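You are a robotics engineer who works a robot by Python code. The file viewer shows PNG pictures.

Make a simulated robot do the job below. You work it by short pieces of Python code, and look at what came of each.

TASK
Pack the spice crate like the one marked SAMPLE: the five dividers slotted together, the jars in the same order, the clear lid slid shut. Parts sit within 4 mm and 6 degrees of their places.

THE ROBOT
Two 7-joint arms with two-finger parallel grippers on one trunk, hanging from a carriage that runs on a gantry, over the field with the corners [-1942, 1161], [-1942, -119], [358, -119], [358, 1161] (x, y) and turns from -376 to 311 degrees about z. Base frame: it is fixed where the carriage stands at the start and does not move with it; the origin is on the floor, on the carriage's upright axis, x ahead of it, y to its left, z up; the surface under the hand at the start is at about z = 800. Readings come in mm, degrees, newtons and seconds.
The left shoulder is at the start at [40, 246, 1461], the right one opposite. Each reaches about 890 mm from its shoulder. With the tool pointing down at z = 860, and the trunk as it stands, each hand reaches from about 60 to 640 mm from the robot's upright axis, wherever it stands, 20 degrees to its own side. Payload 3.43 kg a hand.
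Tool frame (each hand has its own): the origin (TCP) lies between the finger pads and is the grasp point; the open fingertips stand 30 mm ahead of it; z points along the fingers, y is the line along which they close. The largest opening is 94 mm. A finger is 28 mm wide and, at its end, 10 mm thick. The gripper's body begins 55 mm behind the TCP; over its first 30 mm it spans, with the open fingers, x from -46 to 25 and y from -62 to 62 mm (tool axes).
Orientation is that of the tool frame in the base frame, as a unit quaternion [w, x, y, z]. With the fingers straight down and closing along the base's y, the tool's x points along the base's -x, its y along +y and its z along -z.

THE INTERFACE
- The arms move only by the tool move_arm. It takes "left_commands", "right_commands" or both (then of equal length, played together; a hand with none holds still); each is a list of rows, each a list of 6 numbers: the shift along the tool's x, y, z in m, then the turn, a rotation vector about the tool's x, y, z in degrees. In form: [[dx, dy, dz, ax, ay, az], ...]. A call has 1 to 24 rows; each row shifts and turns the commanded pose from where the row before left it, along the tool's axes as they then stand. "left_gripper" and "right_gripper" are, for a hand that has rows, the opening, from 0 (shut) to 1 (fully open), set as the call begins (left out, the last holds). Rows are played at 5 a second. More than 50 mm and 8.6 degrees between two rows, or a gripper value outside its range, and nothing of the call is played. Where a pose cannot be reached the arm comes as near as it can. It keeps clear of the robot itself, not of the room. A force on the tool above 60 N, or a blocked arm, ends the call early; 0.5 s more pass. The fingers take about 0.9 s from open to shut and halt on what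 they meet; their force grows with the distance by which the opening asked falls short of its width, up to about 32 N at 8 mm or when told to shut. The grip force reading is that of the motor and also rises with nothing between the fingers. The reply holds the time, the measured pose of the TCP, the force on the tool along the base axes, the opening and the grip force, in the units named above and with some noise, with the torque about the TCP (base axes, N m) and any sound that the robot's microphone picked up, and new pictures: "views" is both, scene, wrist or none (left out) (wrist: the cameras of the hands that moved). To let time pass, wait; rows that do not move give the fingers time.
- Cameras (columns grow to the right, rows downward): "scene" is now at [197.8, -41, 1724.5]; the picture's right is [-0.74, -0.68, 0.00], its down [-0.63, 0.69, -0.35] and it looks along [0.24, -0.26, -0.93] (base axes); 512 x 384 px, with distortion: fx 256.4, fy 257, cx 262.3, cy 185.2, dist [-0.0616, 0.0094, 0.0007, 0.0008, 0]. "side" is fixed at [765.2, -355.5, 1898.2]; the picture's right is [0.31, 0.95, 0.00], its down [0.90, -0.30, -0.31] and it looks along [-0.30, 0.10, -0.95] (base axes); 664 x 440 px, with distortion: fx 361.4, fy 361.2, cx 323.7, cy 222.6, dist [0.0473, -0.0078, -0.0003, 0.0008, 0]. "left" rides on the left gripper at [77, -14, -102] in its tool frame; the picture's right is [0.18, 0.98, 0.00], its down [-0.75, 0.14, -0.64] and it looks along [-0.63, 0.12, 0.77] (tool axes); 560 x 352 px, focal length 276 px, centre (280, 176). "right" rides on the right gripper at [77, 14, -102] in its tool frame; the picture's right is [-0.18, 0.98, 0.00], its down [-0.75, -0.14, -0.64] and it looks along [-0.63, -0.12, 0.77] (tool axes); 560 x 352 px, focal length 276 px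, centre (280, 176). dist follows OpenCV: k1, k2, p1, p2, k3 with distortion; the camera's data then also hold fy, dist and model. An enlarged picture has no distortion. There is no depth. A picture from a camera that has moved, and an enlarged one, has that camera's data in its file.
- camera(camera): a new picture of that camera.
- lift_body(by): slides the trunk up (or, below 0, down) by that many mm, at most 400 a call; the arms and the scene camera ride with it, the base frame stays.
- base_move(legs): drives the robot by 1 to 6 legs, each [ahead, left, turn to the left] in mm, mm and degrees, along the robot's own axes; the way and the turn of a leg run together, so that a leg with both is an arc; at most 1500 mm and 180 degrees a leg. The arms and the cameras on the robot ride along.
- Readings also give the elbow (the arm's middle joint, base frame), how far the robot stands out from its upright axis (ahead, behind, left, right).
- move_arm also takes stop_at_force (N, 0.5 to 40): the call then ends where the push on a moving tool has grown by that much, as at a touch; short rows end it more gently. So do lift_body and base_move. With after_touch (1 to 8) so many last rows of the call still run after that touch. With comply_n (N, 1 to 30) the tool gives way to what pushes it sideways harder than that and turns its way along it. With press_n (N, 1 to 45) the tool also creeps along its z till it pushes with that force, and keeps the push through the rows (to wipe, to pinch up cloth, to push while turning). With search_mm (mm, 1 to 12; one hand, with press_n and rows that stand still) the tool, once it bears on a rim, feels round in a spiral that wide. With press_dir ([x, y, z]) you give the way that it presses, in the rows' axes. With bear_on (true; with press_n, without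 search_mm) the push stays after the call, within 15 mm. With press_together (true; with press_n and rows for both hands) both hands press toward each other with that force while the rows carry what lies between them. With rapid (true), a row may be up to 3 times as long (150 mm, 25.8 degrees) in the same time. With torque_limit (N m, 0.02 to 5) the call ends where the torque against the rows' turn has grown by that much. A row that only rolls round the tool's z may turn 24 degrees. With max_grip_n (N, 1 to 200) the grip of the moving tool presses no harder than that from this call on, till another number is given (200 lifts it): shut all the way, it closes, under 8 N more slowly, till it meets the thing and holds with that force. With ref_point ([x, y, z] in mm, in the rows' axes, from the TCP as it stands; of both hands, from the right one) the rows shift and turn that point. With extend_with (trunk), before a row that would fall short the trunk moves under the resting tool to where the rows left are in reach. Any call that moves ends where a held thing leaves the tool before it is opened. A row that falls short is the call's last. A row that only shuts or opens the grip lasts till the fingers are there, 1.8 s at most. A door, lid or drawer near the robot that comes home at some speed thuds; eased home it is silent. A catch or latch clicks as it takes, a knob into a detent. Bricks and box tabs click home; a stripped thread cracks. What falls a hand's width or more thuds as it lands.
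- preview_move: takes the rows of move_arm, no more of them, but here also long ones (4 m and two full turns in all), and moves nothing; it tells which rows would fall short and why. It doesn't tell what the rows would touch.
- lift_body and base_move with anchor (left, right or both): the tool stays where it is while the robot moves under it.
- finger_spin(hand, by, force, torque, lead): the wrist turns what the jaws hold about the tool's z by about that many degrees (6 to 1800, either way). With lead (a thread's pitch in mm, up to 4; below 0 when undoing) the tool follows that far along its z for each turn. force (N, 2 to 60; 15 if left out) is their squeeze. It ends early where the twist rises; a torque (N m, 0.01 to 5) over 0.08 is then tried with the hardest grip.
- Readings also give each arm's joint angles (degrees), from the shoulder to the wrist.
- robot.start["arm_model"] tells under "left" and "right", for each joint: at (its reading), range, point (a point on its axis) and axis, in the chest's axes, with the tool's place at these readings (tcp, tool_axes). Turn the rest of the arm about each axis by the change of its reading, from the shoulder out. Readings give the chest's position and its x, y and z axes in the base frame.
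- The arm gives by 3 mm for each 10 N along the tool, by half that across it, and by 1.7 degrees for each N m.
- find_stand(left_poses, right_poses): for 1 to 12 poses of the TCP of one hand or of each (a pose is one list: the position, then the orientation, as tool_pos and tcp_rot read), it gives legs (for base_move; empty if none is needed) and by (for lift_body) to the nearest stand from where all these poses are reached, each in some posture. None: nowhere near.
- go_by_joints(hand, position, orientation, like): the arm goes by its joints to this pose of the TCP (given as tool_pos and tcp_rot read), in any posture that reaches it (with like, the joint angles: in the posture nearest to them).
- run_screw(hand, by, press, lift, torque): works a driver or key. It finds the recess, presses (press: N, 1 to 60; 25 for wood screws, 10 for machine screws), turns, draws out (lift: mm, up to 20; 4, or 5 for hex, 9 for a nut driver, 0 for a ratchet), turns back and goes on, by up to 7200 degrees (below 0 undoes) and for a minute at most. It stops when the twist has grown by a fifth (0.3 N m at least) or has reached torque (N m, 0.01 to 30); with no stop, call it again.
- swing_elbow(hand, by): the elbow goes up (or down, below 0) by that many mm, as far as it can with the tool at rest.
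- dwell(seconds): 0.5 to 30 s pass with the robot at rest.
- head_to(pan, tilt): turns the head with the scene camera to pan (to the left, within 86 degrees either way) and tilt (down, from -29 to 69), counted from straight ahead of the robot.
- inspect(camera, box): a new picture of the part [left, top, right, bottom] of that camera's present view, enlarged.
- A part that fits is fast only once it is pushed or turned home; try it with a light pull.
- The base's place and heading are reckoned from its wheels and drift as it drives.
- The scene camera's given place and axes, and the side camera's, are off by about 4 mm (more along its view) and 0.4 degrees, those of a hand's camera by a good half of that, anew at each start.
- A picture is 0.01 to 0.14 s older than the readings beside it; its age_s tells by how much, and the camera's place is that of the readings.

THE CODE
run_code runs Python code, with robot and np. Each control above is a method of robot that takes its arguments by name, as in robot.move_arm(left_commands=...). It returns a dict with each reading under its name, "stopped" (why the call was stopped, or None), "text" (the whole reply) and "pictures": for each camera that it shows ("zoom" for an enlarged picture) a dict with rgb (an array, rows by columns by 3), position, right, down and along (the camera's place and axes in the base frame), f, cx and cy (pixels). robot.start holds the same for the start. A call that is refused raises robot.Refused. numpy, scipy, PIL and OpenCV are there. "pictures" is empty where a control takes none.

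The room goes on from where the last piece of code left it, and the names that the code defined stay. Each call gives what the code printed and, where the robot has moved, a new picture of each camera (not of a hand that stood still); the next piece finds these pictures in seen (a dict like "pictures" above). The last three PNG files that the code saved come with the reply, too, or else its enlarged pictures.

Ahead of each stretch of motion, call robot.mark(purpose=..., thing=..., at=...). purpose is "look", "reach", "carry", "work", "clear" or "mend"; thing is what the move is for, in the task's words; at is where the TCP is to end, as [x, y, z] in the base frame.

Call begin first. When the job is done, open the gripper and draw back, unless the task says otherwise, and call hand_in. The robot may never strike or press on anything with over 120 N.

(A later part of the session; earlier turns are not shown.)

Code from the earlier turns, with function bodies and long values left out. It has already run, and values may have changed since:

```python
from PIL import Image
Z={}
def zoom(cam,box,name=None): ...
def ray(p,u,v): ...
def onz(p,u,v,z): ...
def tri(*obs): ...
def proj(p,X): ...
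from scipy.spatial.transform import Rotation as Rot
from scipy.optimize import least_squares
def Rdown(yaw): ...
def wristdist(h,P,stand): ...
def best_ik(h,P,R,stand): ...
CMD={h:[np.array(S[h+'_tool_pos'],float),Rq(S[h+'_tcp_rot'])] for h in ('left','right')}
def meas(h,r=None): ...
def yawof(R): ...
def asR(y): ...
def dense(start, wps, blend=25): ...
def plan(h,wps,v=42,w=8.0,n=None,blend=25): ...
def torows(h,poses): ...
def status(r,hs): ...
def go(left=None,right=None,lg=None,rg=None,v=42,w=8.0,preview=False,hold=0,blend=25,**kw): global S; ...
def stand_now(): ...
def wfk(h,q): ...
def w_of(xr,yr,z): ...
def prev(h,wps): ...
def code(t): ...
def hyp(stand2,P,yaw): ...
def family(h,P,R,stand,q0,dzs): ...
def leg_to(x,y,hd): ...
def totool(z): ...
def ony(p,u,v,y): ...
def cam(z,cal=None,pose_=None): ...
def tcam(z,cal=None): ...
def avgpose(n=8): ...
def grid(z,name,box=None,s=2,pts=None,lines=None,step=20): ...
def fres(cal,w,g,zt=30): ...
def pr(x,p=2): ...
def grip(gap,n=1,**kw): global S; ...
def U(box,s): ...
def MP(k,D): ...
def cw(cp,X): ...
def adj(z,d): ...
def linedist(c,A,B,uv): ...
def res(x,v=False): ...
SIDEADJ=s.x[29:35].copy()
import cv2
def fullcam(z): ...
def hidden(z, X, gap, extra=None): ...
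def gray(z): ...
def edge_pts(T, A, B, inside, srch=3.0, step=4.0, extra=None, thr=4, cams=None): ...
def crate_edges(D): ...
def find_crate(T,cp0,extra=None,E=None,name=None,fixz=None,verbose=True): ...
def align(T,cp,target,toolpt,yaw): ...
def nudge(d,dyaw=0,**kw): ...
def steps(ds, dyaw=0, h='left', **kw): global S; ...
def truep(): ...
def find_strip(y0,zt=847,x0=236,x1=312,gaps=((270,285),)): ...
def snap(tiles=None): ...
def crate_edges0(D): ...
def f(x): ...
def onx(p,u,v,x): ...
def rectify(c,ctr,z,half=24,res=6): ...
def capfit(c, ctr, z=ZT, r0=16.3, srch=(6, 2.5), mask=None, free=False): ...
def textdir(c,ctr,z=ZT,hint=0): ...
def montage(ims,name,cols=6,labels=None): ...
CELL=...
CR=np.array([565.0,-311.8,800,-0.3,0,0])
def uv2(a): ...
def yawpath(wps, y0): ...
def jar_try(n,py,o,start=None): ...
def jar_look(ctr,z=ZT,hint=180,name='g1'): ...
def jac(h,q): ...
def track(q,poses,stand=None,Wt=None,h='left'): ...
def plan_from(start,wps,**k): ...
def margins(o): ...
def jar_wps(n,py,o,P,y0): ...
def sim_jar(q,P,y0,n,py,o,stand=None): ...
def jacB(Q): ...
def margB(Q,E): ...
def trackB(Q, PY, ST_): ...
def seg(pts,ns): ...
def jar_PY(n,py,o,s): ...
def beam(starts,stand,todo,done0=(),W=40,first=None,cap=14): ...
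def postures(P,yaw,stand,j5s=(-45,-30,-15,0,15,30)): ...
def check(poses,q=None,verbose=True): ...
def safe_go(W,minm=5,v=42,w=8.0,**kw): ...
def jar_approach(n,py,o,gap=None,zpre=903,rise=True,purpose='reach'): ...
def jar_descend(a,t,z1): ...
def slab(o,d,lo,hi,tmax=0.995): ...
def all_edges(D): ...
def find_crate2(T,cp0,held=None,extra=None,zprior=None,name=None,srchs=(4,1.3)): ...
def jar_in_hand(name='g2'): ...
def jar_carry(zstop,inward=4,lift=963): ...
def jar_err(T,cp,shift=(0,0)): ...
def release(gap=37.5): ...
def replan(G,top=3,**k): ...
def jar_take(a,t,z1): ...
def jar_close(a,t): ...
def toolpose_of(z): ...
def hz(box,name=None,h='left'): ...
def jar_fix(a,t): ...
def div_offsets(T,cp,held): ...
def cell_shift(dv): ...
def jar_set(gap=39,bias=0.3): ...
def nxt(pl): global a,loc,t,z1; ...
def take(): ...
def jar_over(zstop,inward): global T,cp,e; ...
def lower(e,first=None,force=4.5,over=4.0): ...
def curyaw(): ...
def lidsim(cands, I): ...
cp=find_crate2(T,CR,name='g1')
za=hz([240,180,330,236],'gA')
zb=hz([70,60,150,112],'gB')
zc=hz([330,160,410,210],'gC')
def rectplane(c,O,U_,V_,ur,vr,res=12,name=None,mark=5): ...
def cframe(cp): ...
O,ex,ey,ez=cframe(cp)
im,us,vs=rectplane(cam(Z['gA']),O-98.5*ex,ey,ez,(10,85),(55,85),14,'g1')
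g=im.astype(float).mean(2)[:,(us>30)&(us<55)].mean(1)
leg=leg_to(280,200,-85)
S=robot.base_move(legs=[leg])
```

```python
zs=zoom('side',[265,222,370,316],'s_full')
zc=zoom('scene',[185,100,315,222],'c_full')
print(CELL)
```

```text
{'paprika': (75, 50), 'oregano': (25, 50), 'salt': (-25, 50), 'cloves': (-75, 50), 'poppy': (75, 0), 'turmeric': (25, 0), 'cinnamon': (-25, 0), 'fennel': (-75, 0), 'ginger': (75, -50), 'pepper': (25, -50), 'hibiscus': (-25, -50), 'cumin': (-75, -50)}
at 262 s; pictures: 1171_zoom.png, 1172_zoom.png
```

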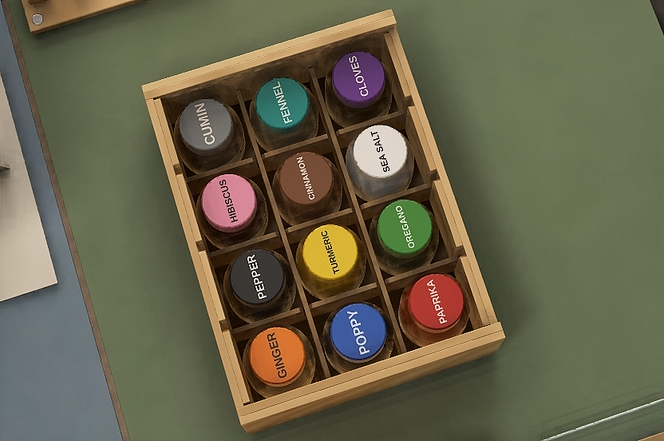

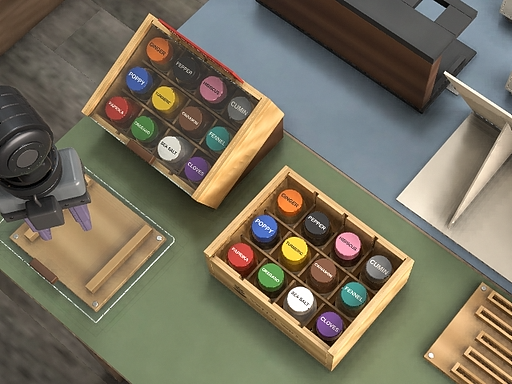

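```python
c=adj(Z['s_full'],SIDEADJ)
for p in [(143,86),(394,11),(502,322),(240,420)]: print(onz(c,*p,877.7).round(1))
res_={}
for n,(X,Y) in CELL.items():
    w=cw(CR,np.array([X,Y,0.]))[:2]
    ctr,r_,k=capfit(c,w,863,srch=(4,2));t=textdir(c,ctr,863,180);res_[n]=ctr-w
    print(n,(ctr-w).round(1),'r %.1f'%r_,k,'text %.1f'%t)
print(np.mean(list(res_.values()),0))
sc=robot.camera(camera='scene')['pictures']['scene']
for P in [(457,-229,872),(673,-230,872)]: print(proj(sc,np.array(P,float)))
za=zoom('scene',[258,197,290,221],'c_mouthA2')
zb=zoom('scene',[216,168,248,192],'c_mouthB2')
grid(za,'g1',None,2);grid(zb,'g2',None,2)
```

```text
[ 457.4 -392.1  877.7]
[ 460.1 -227.3  877.7]
[ 665.8 -228.7  877.7]
[ 671.  -394.2  877.7]
paprika [-0.9  1.4] r 16.5 65 text 179.8
oregano [-0.5 -2.2] r 16.5 63 text 179.8
salt [-0.2 -1.8] r 16.8 66 text 179.5
cloves [-0.7  0.4] r 16.2 64 text 180.0
poppy [1.6 0.6] r 16.5 70 text 179.8
turmeric [ 0.1 -0.8] r 16.6 68 text 179.5
cinnamon [ 1.5 -1.2] r 16.4 62 text 179.5
fennel [ 0.7 -1.1] r 16.2 63 text 180.2
ginger [-0.1 -0.4] r 16.5 68 text 179.2
pepper [0.9 1.7] r 16.3 58 text 179.2
hibiscus [ 0.2 -1.1] r 16.6 66 text 179.8
cumin [-1.  -1.1] r 16.3 64 text 179.2
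[ 0.1 -0.5]
[274.5 213. ]
[233.3 179.5]
at 262 s; pictures: g1.png, g2.png
```

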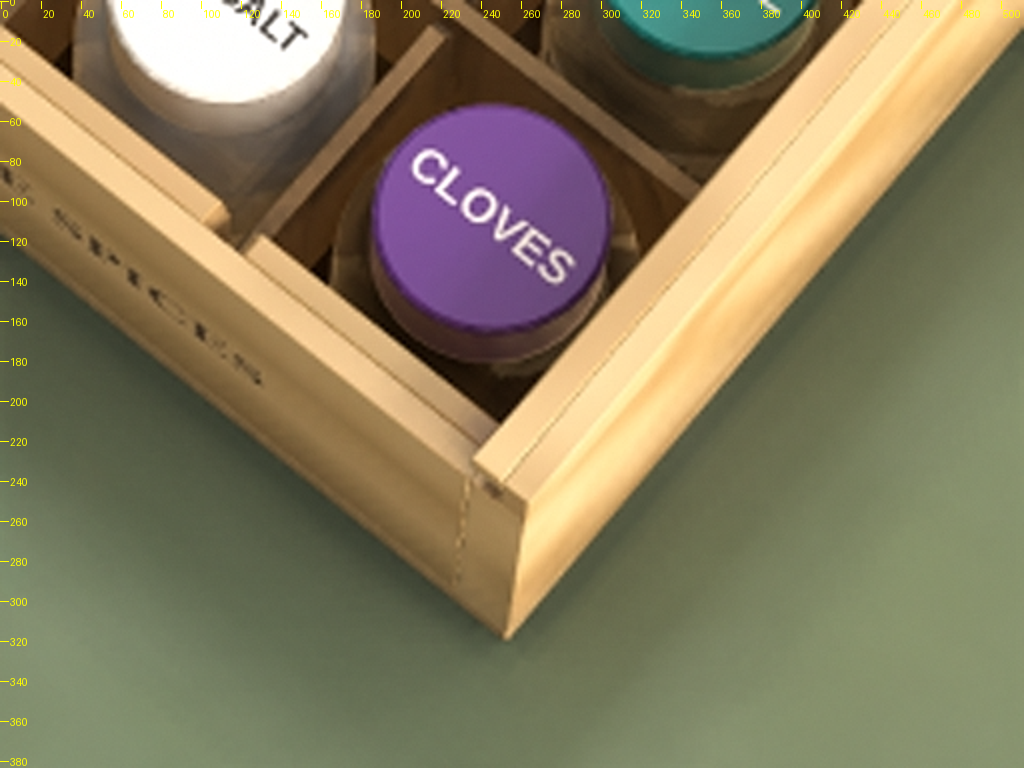

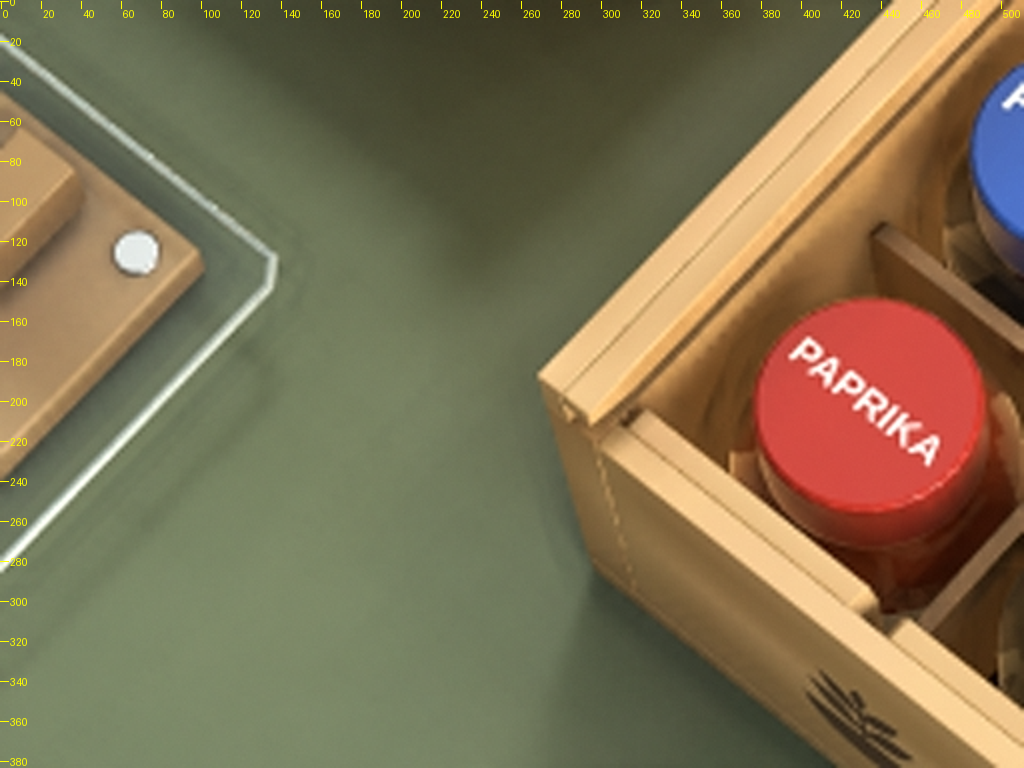

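```python
za=hz([150,10,280,92],'LA_tab')
zb=hz([215,100,310,160],'LA_c1')
zc=hz([350,55,445,115],'LA_c2')
Z['T_LA']=snap()
for z,n in ((za,'g1'),(zb,'g2'),(zc,'g3')): grid(z,n,None,2)
```

```text
at 262 s; pictures: g1.png, g2.png, g3.png
```

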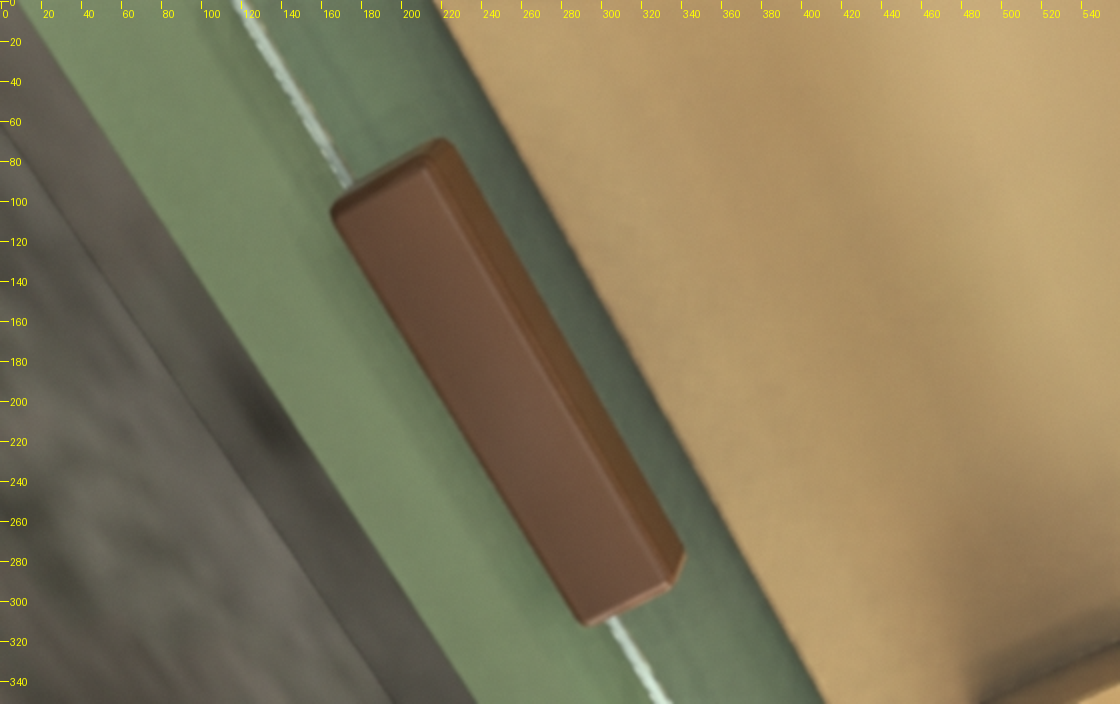

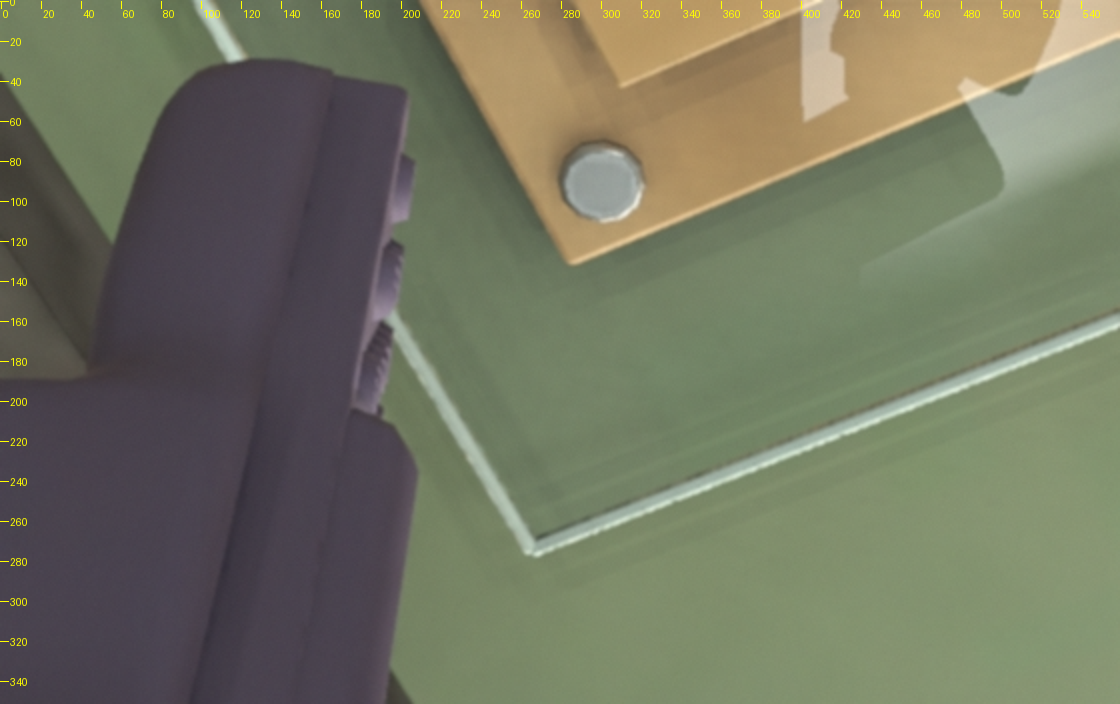

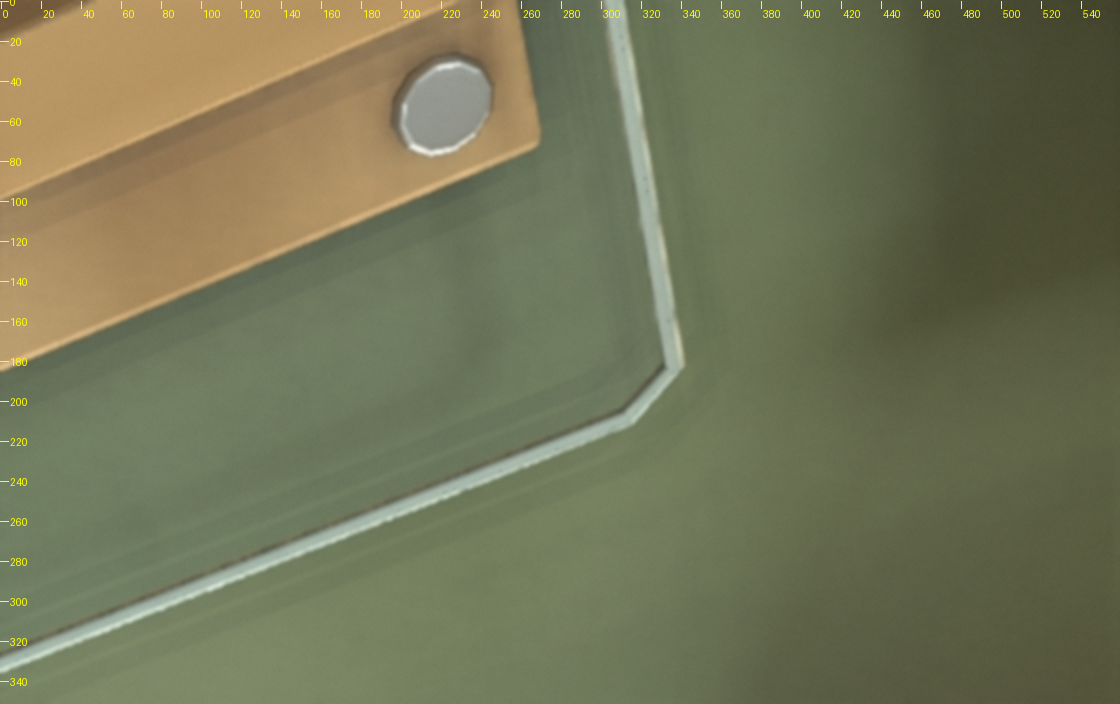

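```python
ca,cb,cc=cam(Z['LA_tab']),cam(Z['LA_c1']),cam(Z['LA_c2'])
for zz in (816,819,822):
    print(zz,'c1',onz(cb,265,277,zz).round(1),'c2',onz(cc,315,212,zz).round(1),onz(cc,341,182,zz).round(1),'tab foot',onz(ca,222,68,zz).round(1),onz(ca,343,275,zz).round(1))
for zz in (832,835,838,841):
    print(zz,[onz(ca,*p,zz)[:2].round(1).tolist() for p in [(164,105),(212,81),(336,293),(291,314)]])
cp=find_crate2(Z['T_LA'],CR,name='g1')
```

```text
816 c1 [730.6 -75.2 816. ] c2 [ 730.2 -230.2  816. ] [ 733.6 -234.8  816. ] tab foot [858.1 -86.6 816. ] [814.1 -87.  816. ]
819 c1 [732.3 -76.3 819. ] c2 [ 731.9 -229.4  819. ] [ 735.3 -234.   819. ] tab foot [858.4 -87.5 819. ] [814.8 -87.9 819. ]
822 c1 [734.  -77.3 822. ] c2 [ 733.6 -228.7  822. ] [ 737.  -233.2  822. ] tab foot [858.6 -88.5 822. ] [815.6 -88.9 822. ]
832 [[858.7, -78.3], [858.3, -88.7], [815.5, -88.8], [815.6, -78.1]]
835 [[858.9, -79.4], [858.5, -89.7], [816.3, -89.7], [816.4, -79.2]]
838 [[859.2, -80.5], [858.8, -90.7], [817.0, -90.7], [817.2, -80.3]]
841 [[859.4, -81.6], [859.0, -91.6], [817.8, -91.7], [817.9, -81.4]]
crate [ 778.11 -243.96  994.14   -0.32] sd [38.63 12.83 34.72  2.49] xpi:20/0.0 fi2:9/-0.0 fi3:7/0.0
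at 262 s; pictures: g1.png
```

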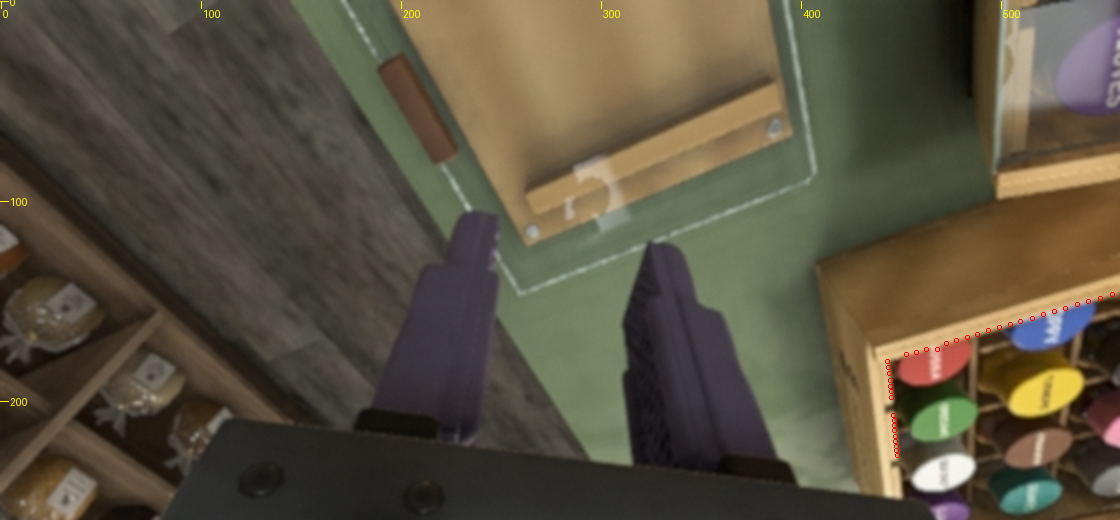

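```python
robot.mark(purpose='reach',thing='clear lid',at=[837.3,-84,854])
r=safe_go([([837.3,-84,905],0,18),([837.3,-84,880],0)],lg=26,max_grip_n=200)
za=hz([210,50,350,138],'LB_tab');Z['T_LB']=snap()
grid(za,'g1',None,2)
```

```text
margins {'j1': 67, 'j4': 34, 'j5': 35, 'j6': 32, 'j7': 59, 'el': 61} end q [3, 16, 33, 54, -28, -62, -105]
t 264.3 stopped: None
  left P [838.5 -83.  878.8] yaw -0.23 err [ 1.2  1.  -1.2] [ 0.11 -0.11 -0.23] F [-0.5, 0.5, -0.3] T [0.03, 0.0, 0.01] gap 26.1 grip 0.1 q [3, 17, 31, 53, -28, -62, -103]
  rows 7 took 1.9
at 264 s; pictures: scene, left, side, g1.png
```

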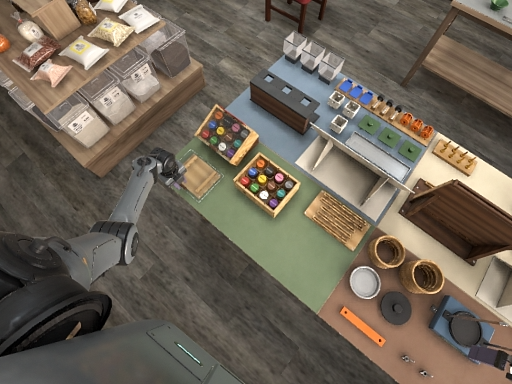

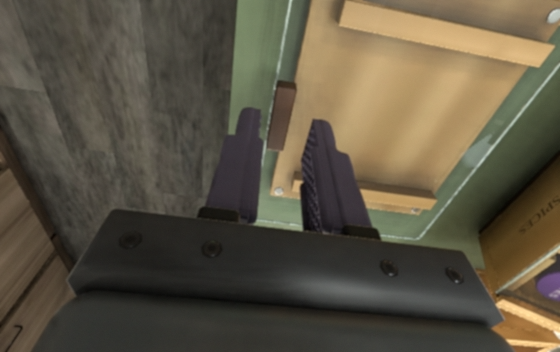

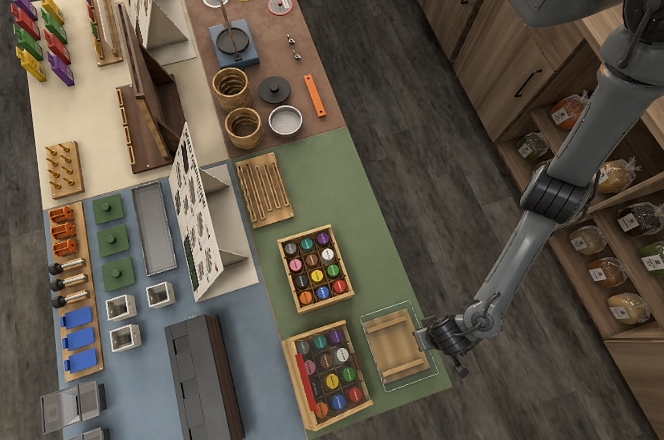

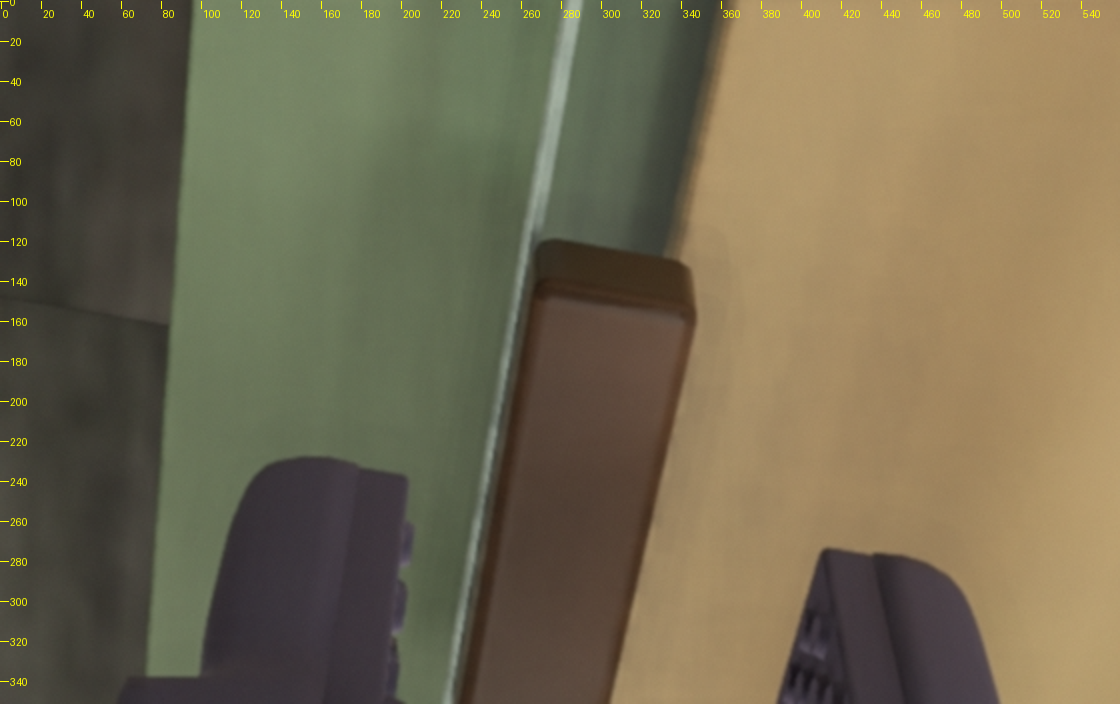

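```python
za=hz([215,72,355,160],'LB_tab2')
zb=hz([235,190,315,240],'LB_c1')
zc=hz([375,200,455,250],'LB_c2')
for z,n in ((za,'g1'),(zb,'g2'),(zc,'g3')): grid(z,n,None,2)
print(za['pose'][0],za['tool'][0],yawof(za['pose'][1]))
```

```text
[838.8 -83.8 879.5] [838.5 -83.  878.8] -0.22613012128192106
at 264 s; pictures: g1.png, g2.png, g3.png
```

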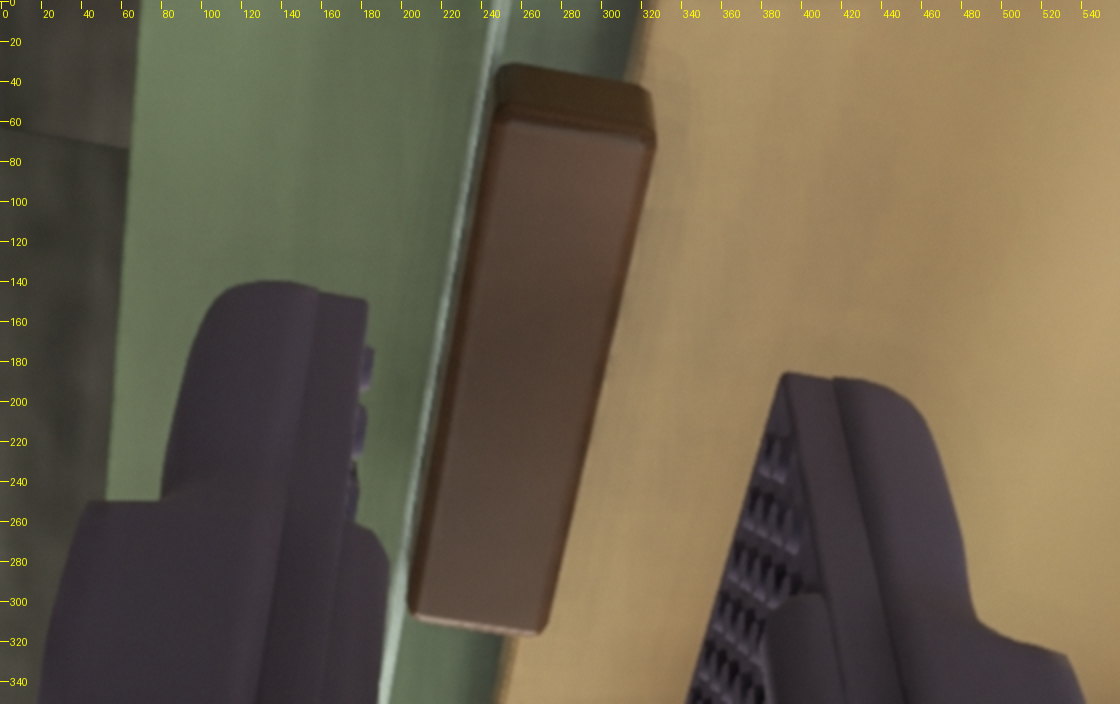

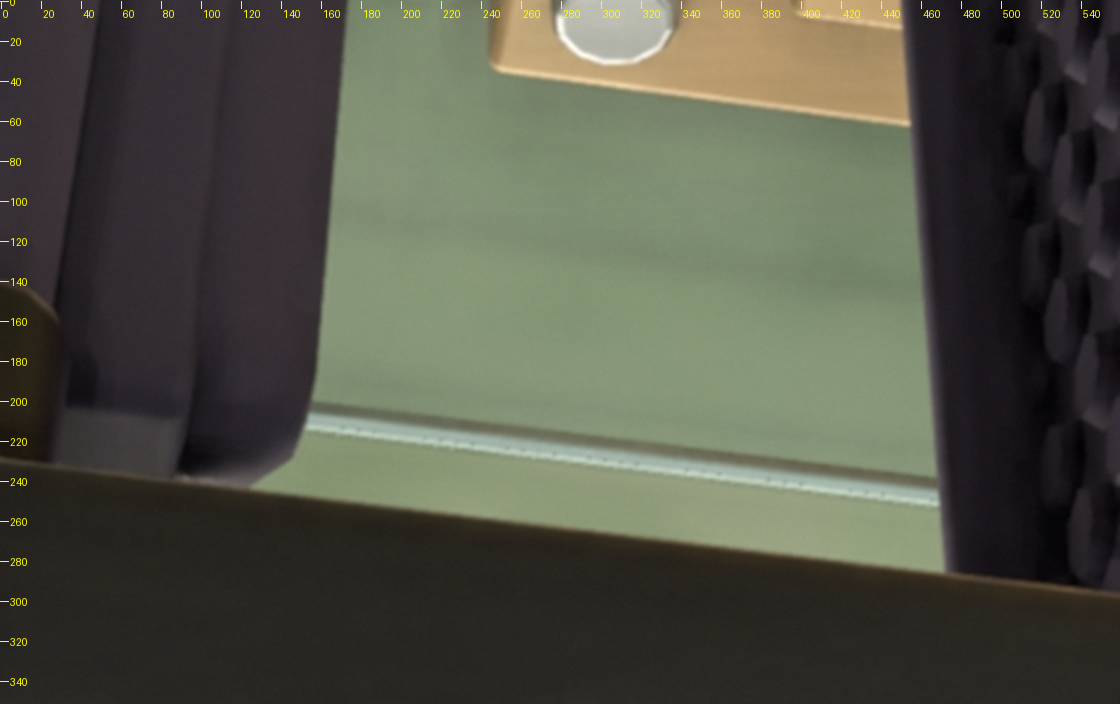

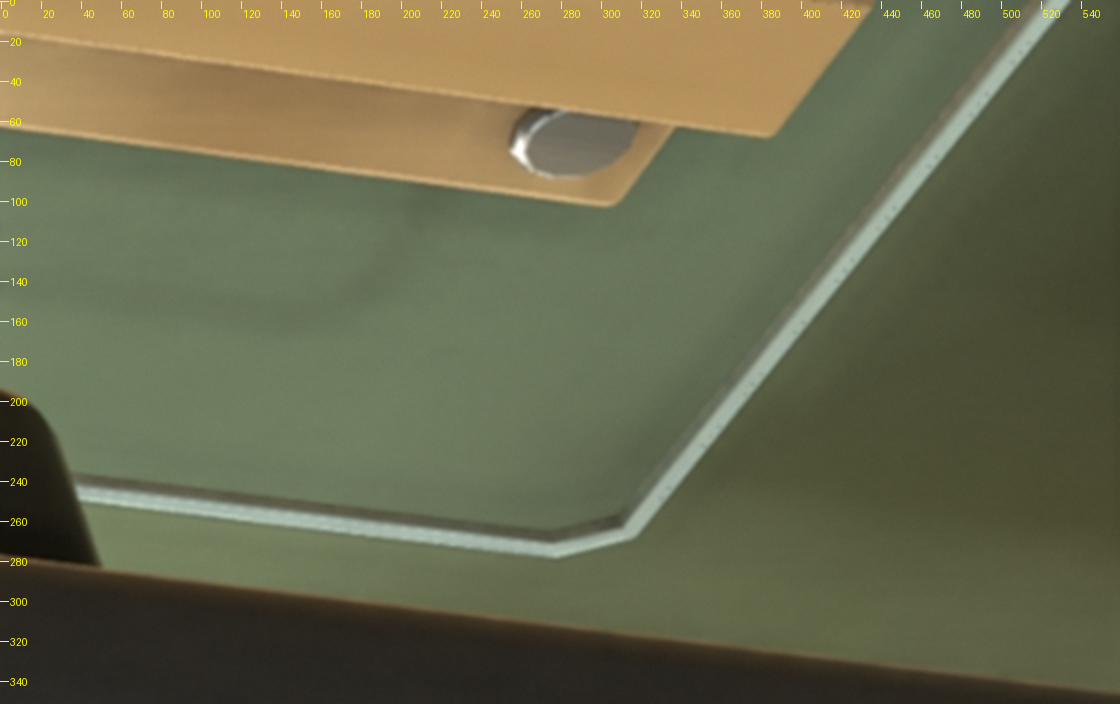

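```python
A1,A2,A3=cam(Z['LA_tab']),cam(Z['LA_c1']),cam(Z['LA_c2']);B1,B2,B3=cam(Z['LB_tab2']),cam(Z['LB_c1']),cam(Z['LB_c2'])
for nm,a,pa,b,pb in [('ch1',A3,(315,212),B3,(278,279)),('ch2',A3,(341,182),B3,(317,269)),('t++',A1,(164,105),B1,(246,56)),('t+-',A1,(212,81),B1,(328,67)),('t--',A1,(336,293),B1,(272,318)),('t-+',A1,(291,314),B1,(203,309)),('f+-',A1,(223,67),B1,(324,42)),('base2',A3,(270,72),B3,(307,103)),('base1',A2,(284,132),B2,(246,35))]:
    X,r=tri((a,*pa),(b,*pb));print(nm,X.round(1),np.round(r,2))
for zz in (820,822,824):
    print(zz,'foot',onz(B1,248,30,zz).round(1),onz(B1,324,42,zz).round(1),'side',onz(B2,160,215,zz).round(1),onz(B2,460,251,zz).round(1),onz(B3,278,279,zz).round(1),'lead',onz(B3,317,269,zz).round(1),onz(B3,533,0,zz).round(1),'rear',onz(B1,243,0,zz).round(1),onz(B1,188,351,zz).round(1))
for zz in (834,836,838): print(zz,[onz(B1,*p,zz)[:2].round(1).tolist() for p in [(246,56),(328,67),(272,318),(203,309)]])
```

```text
ch1 [ 733.6 -229.1  821.3] [0.4 0.4]
ch2 [ 736.5 -233.5  821. ] [0.1 0.1]
t++ [858.4 -77.1 828.8] [0. 0.]
t+- [858.7 -88.4 829.7] [0.7 0.7]
t-- [815.4 -88.5 830. ] [0.5 0.5]
t-+ [815.1 -77.2 829.4] [0.1 0.1]
f+- [858.8 -88.4 820.1] [0.4 0.4]
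base2 [ 751.9 -229.9  806.1] [0.4 0.4]
base1 [751.6 -89.4 805.3] [0.2 0.2]
820 foot [858.9 -77.2 820. ] [859.1 -88.6 820. ] side [733.2 -82.  820. ] [ 733.1 -120.6  820. ] [ 732.5 -230.5  820. ] lead [ 735.5 -234.6  820. ] [ 786.5 -234.5  820. ] rear [863.  -75.7 820. ] [799.3 -76.5 820. ]
822 foot [859.6 -77.1 822. ] [859.8 -88.3 822. ] side [735.5 -81.8 822. ] [ 735.4 -119.9  822. ] [ 734.8 -228.5  822. ] lead [ 737.7 -232.6  822. ] [ 788.1 -232.4  822. ] rear [863.7 -75.7 822. ] [800.8 -76.4 822. ]
824 foot [860.3 -77.  824. ] [860.6 -88.1 824. ] side [737.8 -81.7 824. ] [ 737.7 -119.3  824. ] [ 737.1 -226.5  824. ] lead [ 740.  -230.5  824. ] [ 789.7 -230.4  824. ] rear [864.4 -75.6 824. ] [802.2 -76.3 824. ]
834 [[860.4, -76.8], [860.9, -88.1], [818.5, -88.3], [818.3, -77.0]]
836 [[861.2, -76.6], [861.7, -87.8], [819.9, -88.0], [819.6, -76.9]]
838 [[862.0, -76.5], [862.5, -87.6], [821.2, -87.7], [821.0, -76.8]]
at 264 s; pictures: none, as the robot has not moved
```

```python
ds=[[-1.4,1.0,-9],[0,0,-9],[0,0,-5.5],[0,0,-3.2]]
print(check([(CMD['left'][0]+p,CMD['left'][1]) for p in np.cumsum(ds,0)]))
steps(ds,stop_at_force=3)
za=hz([215,72,355,160],'LC_tab');Z['T_LC']=snap();print(za['pose'][0])
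grid(za,'g1',None,2)
```

```text
margins {'j1': 69, 'j4': 25, 'j5': 57, 'j6': 48, 'j7': 67, 'el': 69} end q [5, 19, 29, 45, -25, -56, -105]
24.629785552736656
t 265.8 stopped: None
  left P [836.5 -83.6 853.7] yaw -0.23 err [ 0.6 -0.6  0.4] [ 0.11 -0.23 -0.23] F [-0.7, -1.0, 0.2] T [-0.01, 0.05, -0.02] gap 26.1 grip 0.0 q [6, 19, 28, 44, -25, -56, -105]
[837.  -82.8 853.8]
at 266 s; pictures: scene, left, side, g1.png
```

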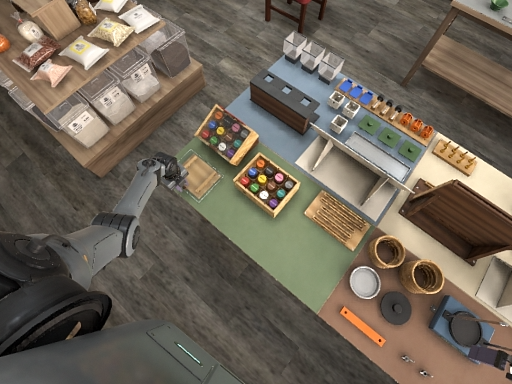

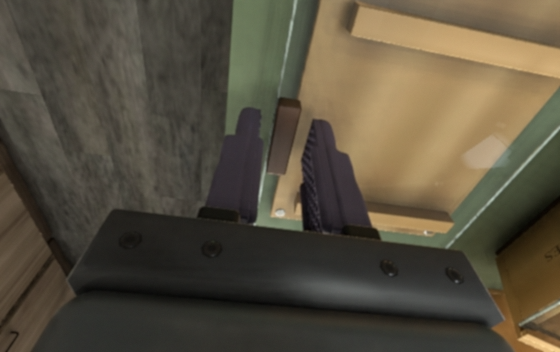

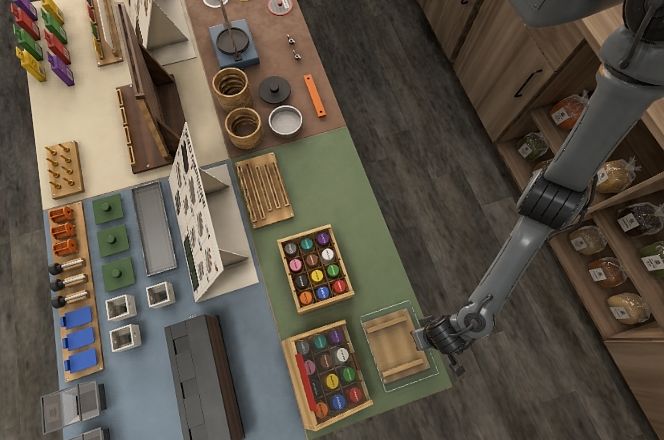

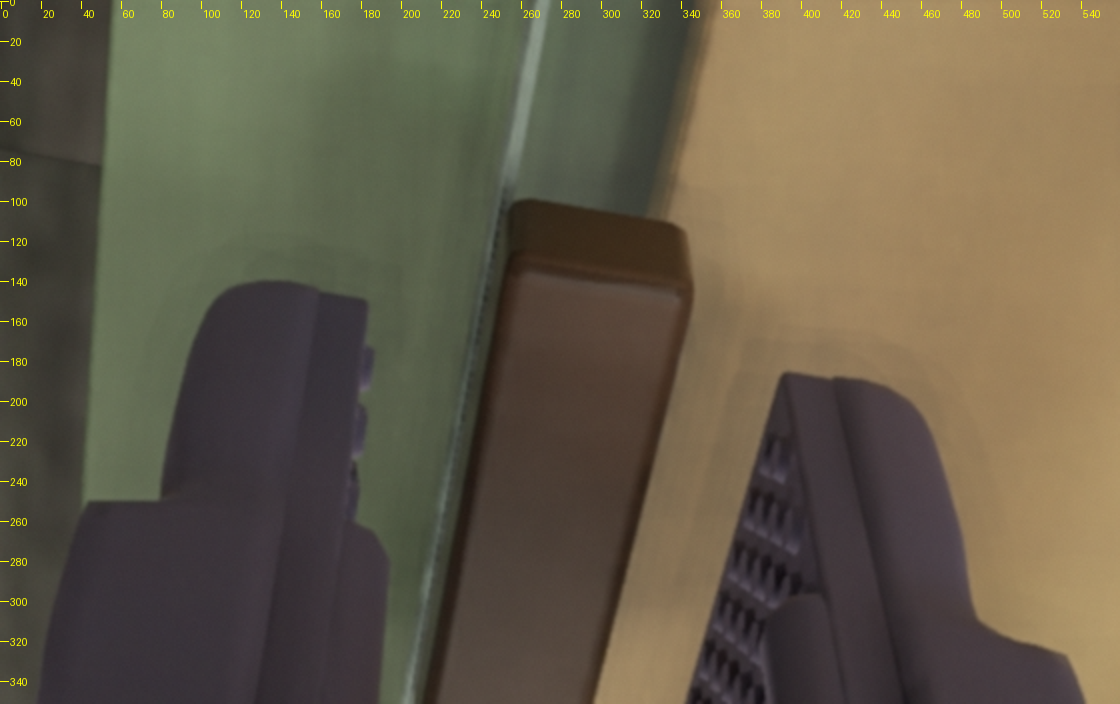

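```python
LD=dict(a=102.6,b=150.6,r=6.4)
def lw(lp,X): return Rot.from_rotvec(np.radians([lp[4],lp[5],lp[3]])).apply(X)+lp[:3]
def lid_edges(d=LD):
    a,b,r=d['a'],d['b'],d['r']
    return {'xm':([-a,r-3,0],[-a,-b+7,0],[1,0,0]),'lead':([-a+6,-b,0],[a-6,-b,0],[0,1,0]),'rear1':([26,r,0],[a-3,r,0],[0,-1,0]),'rear2':([-a+3,r,0],[-26,r,0],[0,-1,0]),'xp':([a,r-3,0],[a,-b+7,0],[-1,0,0])}
def lid_obs(T,lp,d=LD,cams=None,srch=2.0,keys=('xm','lead','rear1','rear2')):
    cams=cams or [cam(z) for z in T];out=[]
    for k,(A,B,ins) in lid_edges(d).items():
        if k not in keys: continue
        A_,B_=lw(lp,np.array(A,float)),lw(lp,np.array(B,float))
        for i,p in edge_pts(T,A_,B_,lw(lp,np.array(ins,float))-lp[:3],srch=srch,step=3,thr=3,cams=cams): out.append((k,cams[i],p,i))
    return out
def line_res(c,p,A,B):
    o,dv=ray(c,*p);n=np.cross(dv,B-A);n/=np.linalg.norm(n);return (A-o)@n
def lid_res(ob,lp,d):
    E={k:(lw(lp,np.array(v[0],float)),lw(lp,np.array(v[1],float))) for k,v in lid_edges(d).items()}
    return np.array([line_res(c,p,*E[k]) for k,c,p,_ in ob])
def showobs(T,ob,name):
    c0=robot.camera(camera='left')['pictures']['left'] if T is None else None
    im=np.zeros((352*2,560*2,3),np.uint8)
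    for z in T:
        b=z['box'];w,h=(b[2]-b[0])*2,(b[3]-b[1])*2;im[b[1]*2:b[1]*2+h,b[0]*2:b[0]*2+w]=cv2.resize(z['rgb'],(w,h),interpolation=cv2.INTER_AREA)
    for k,c,p,i in ob:
        b=T[i]['box'];cv2.circle(im,(int(round(b[0]*2+(p[0]+.5)*(b[2]-b[0])*2/560-.5)),int(round(b[1]*2+(p[1]+.5)*(b[3]-b[1])*2/352-.5))),2,(255,0,0),1)
    Image.fromarray(im[:560]).save(name+'.png')
lp0=np.array([837.2,-82.7,821,0,0,0.])
OB={k:lid_obs(Z[k],lp0) for k in ('T_LA','T_LB','T_LC')}
for k,n in zip(OB,('g1','g2','g3')):
    showobs(Z[k],OB[k],n);r=lid_res(OB[k],lp0,LD)
    print(k,{e:(sum(o[0]==e for o in OB[k]),round(float(np.median(r[[o[0]==e for o in OB[k]]])),2)) for e in set(o[0] for o in OB[k])})
```

```text
T_LA {'rear1': (6, -0.43), 'rear2': (9, -0.24), 'xm': (40, -1.47), 'lead': (23, -0.33)}
T_LB {'rear1': (11, -0.07), 'xm': (6, -0.33), 'lead': (46, -0.23)}
T_LC {'rear1': (12, -0.2), 'lead': (27, -0.37)}
at 266 s; pictures: g1.png, g2.png, g3.png
```

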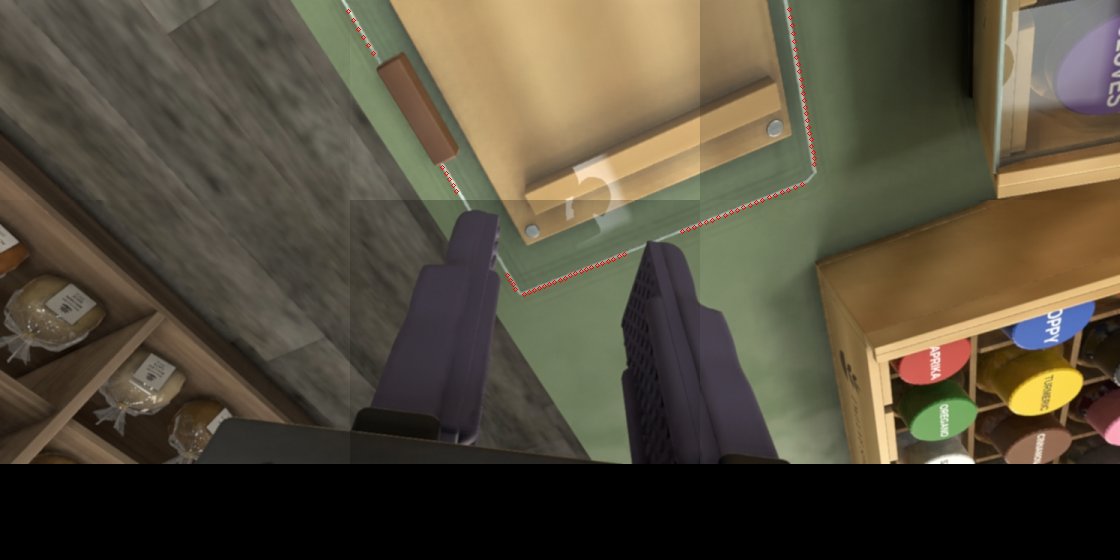

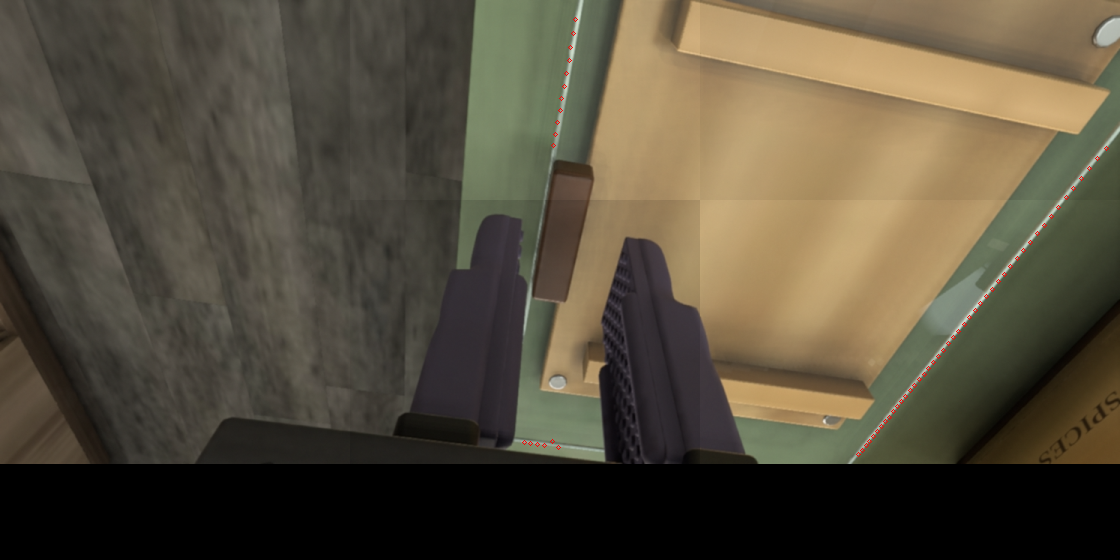

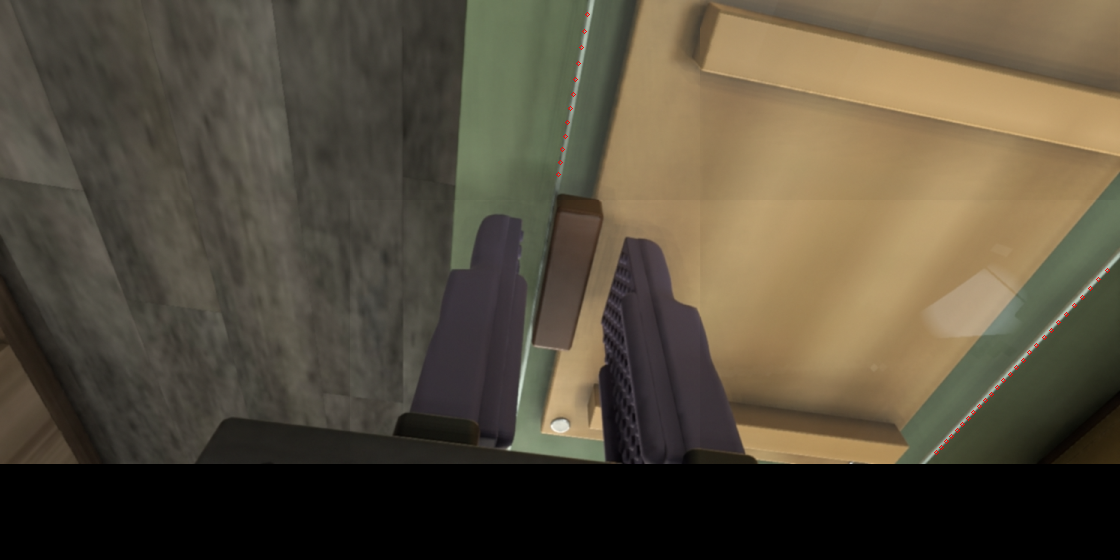

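```python
ob=sum(OB.values(),[])
def f(x):
    d=dict(a=102.6,b=x[3],r=6.4);return lid_res(ob,np.r_[x[:3],x[4],0,0],d)
s=least_squares(f,[837.2,-82.7,821,150.6,0],loss='cauchy',f_scale=.2);print(s.x.round(2),np.std(s.fun))
i=0
for k in OB:
    r=s.fun[i:i+len(OB[k])];i+=len(OB[k])
    print(k,{e:(round(float(np.median(r[[o[0]==e for o in OB[k]]])),2)) for e in set(o[0] for o in OB[k])})
zc2=hz([215,95,355,183],'LC_tab2');grid(zc2,'g1',None,2)
zs=zoom('side',[352,295,420,340],'s_lidA');grid(zs,'g2',None,1.6)
zs=zoom('side',[375,355,443,400],'s_lidB');grid(zs,'g3',None,1.6)
```

```text
[835.5 -82.9 821.  150.8  -0. ] 0.2695735855628946
T_LA {'rear1': -0.26, 'rear2': -0.08, 'xm': -0.01, 'lead': 0.0}
T_LB {'rear1': 0.14, 'xm': 0.78, 'lead': 0.04}
T_LC {'rear1': -0.0, 'lead': -0.13}
at 266 s; pictures: g1.png, g2.png, g3.png
```

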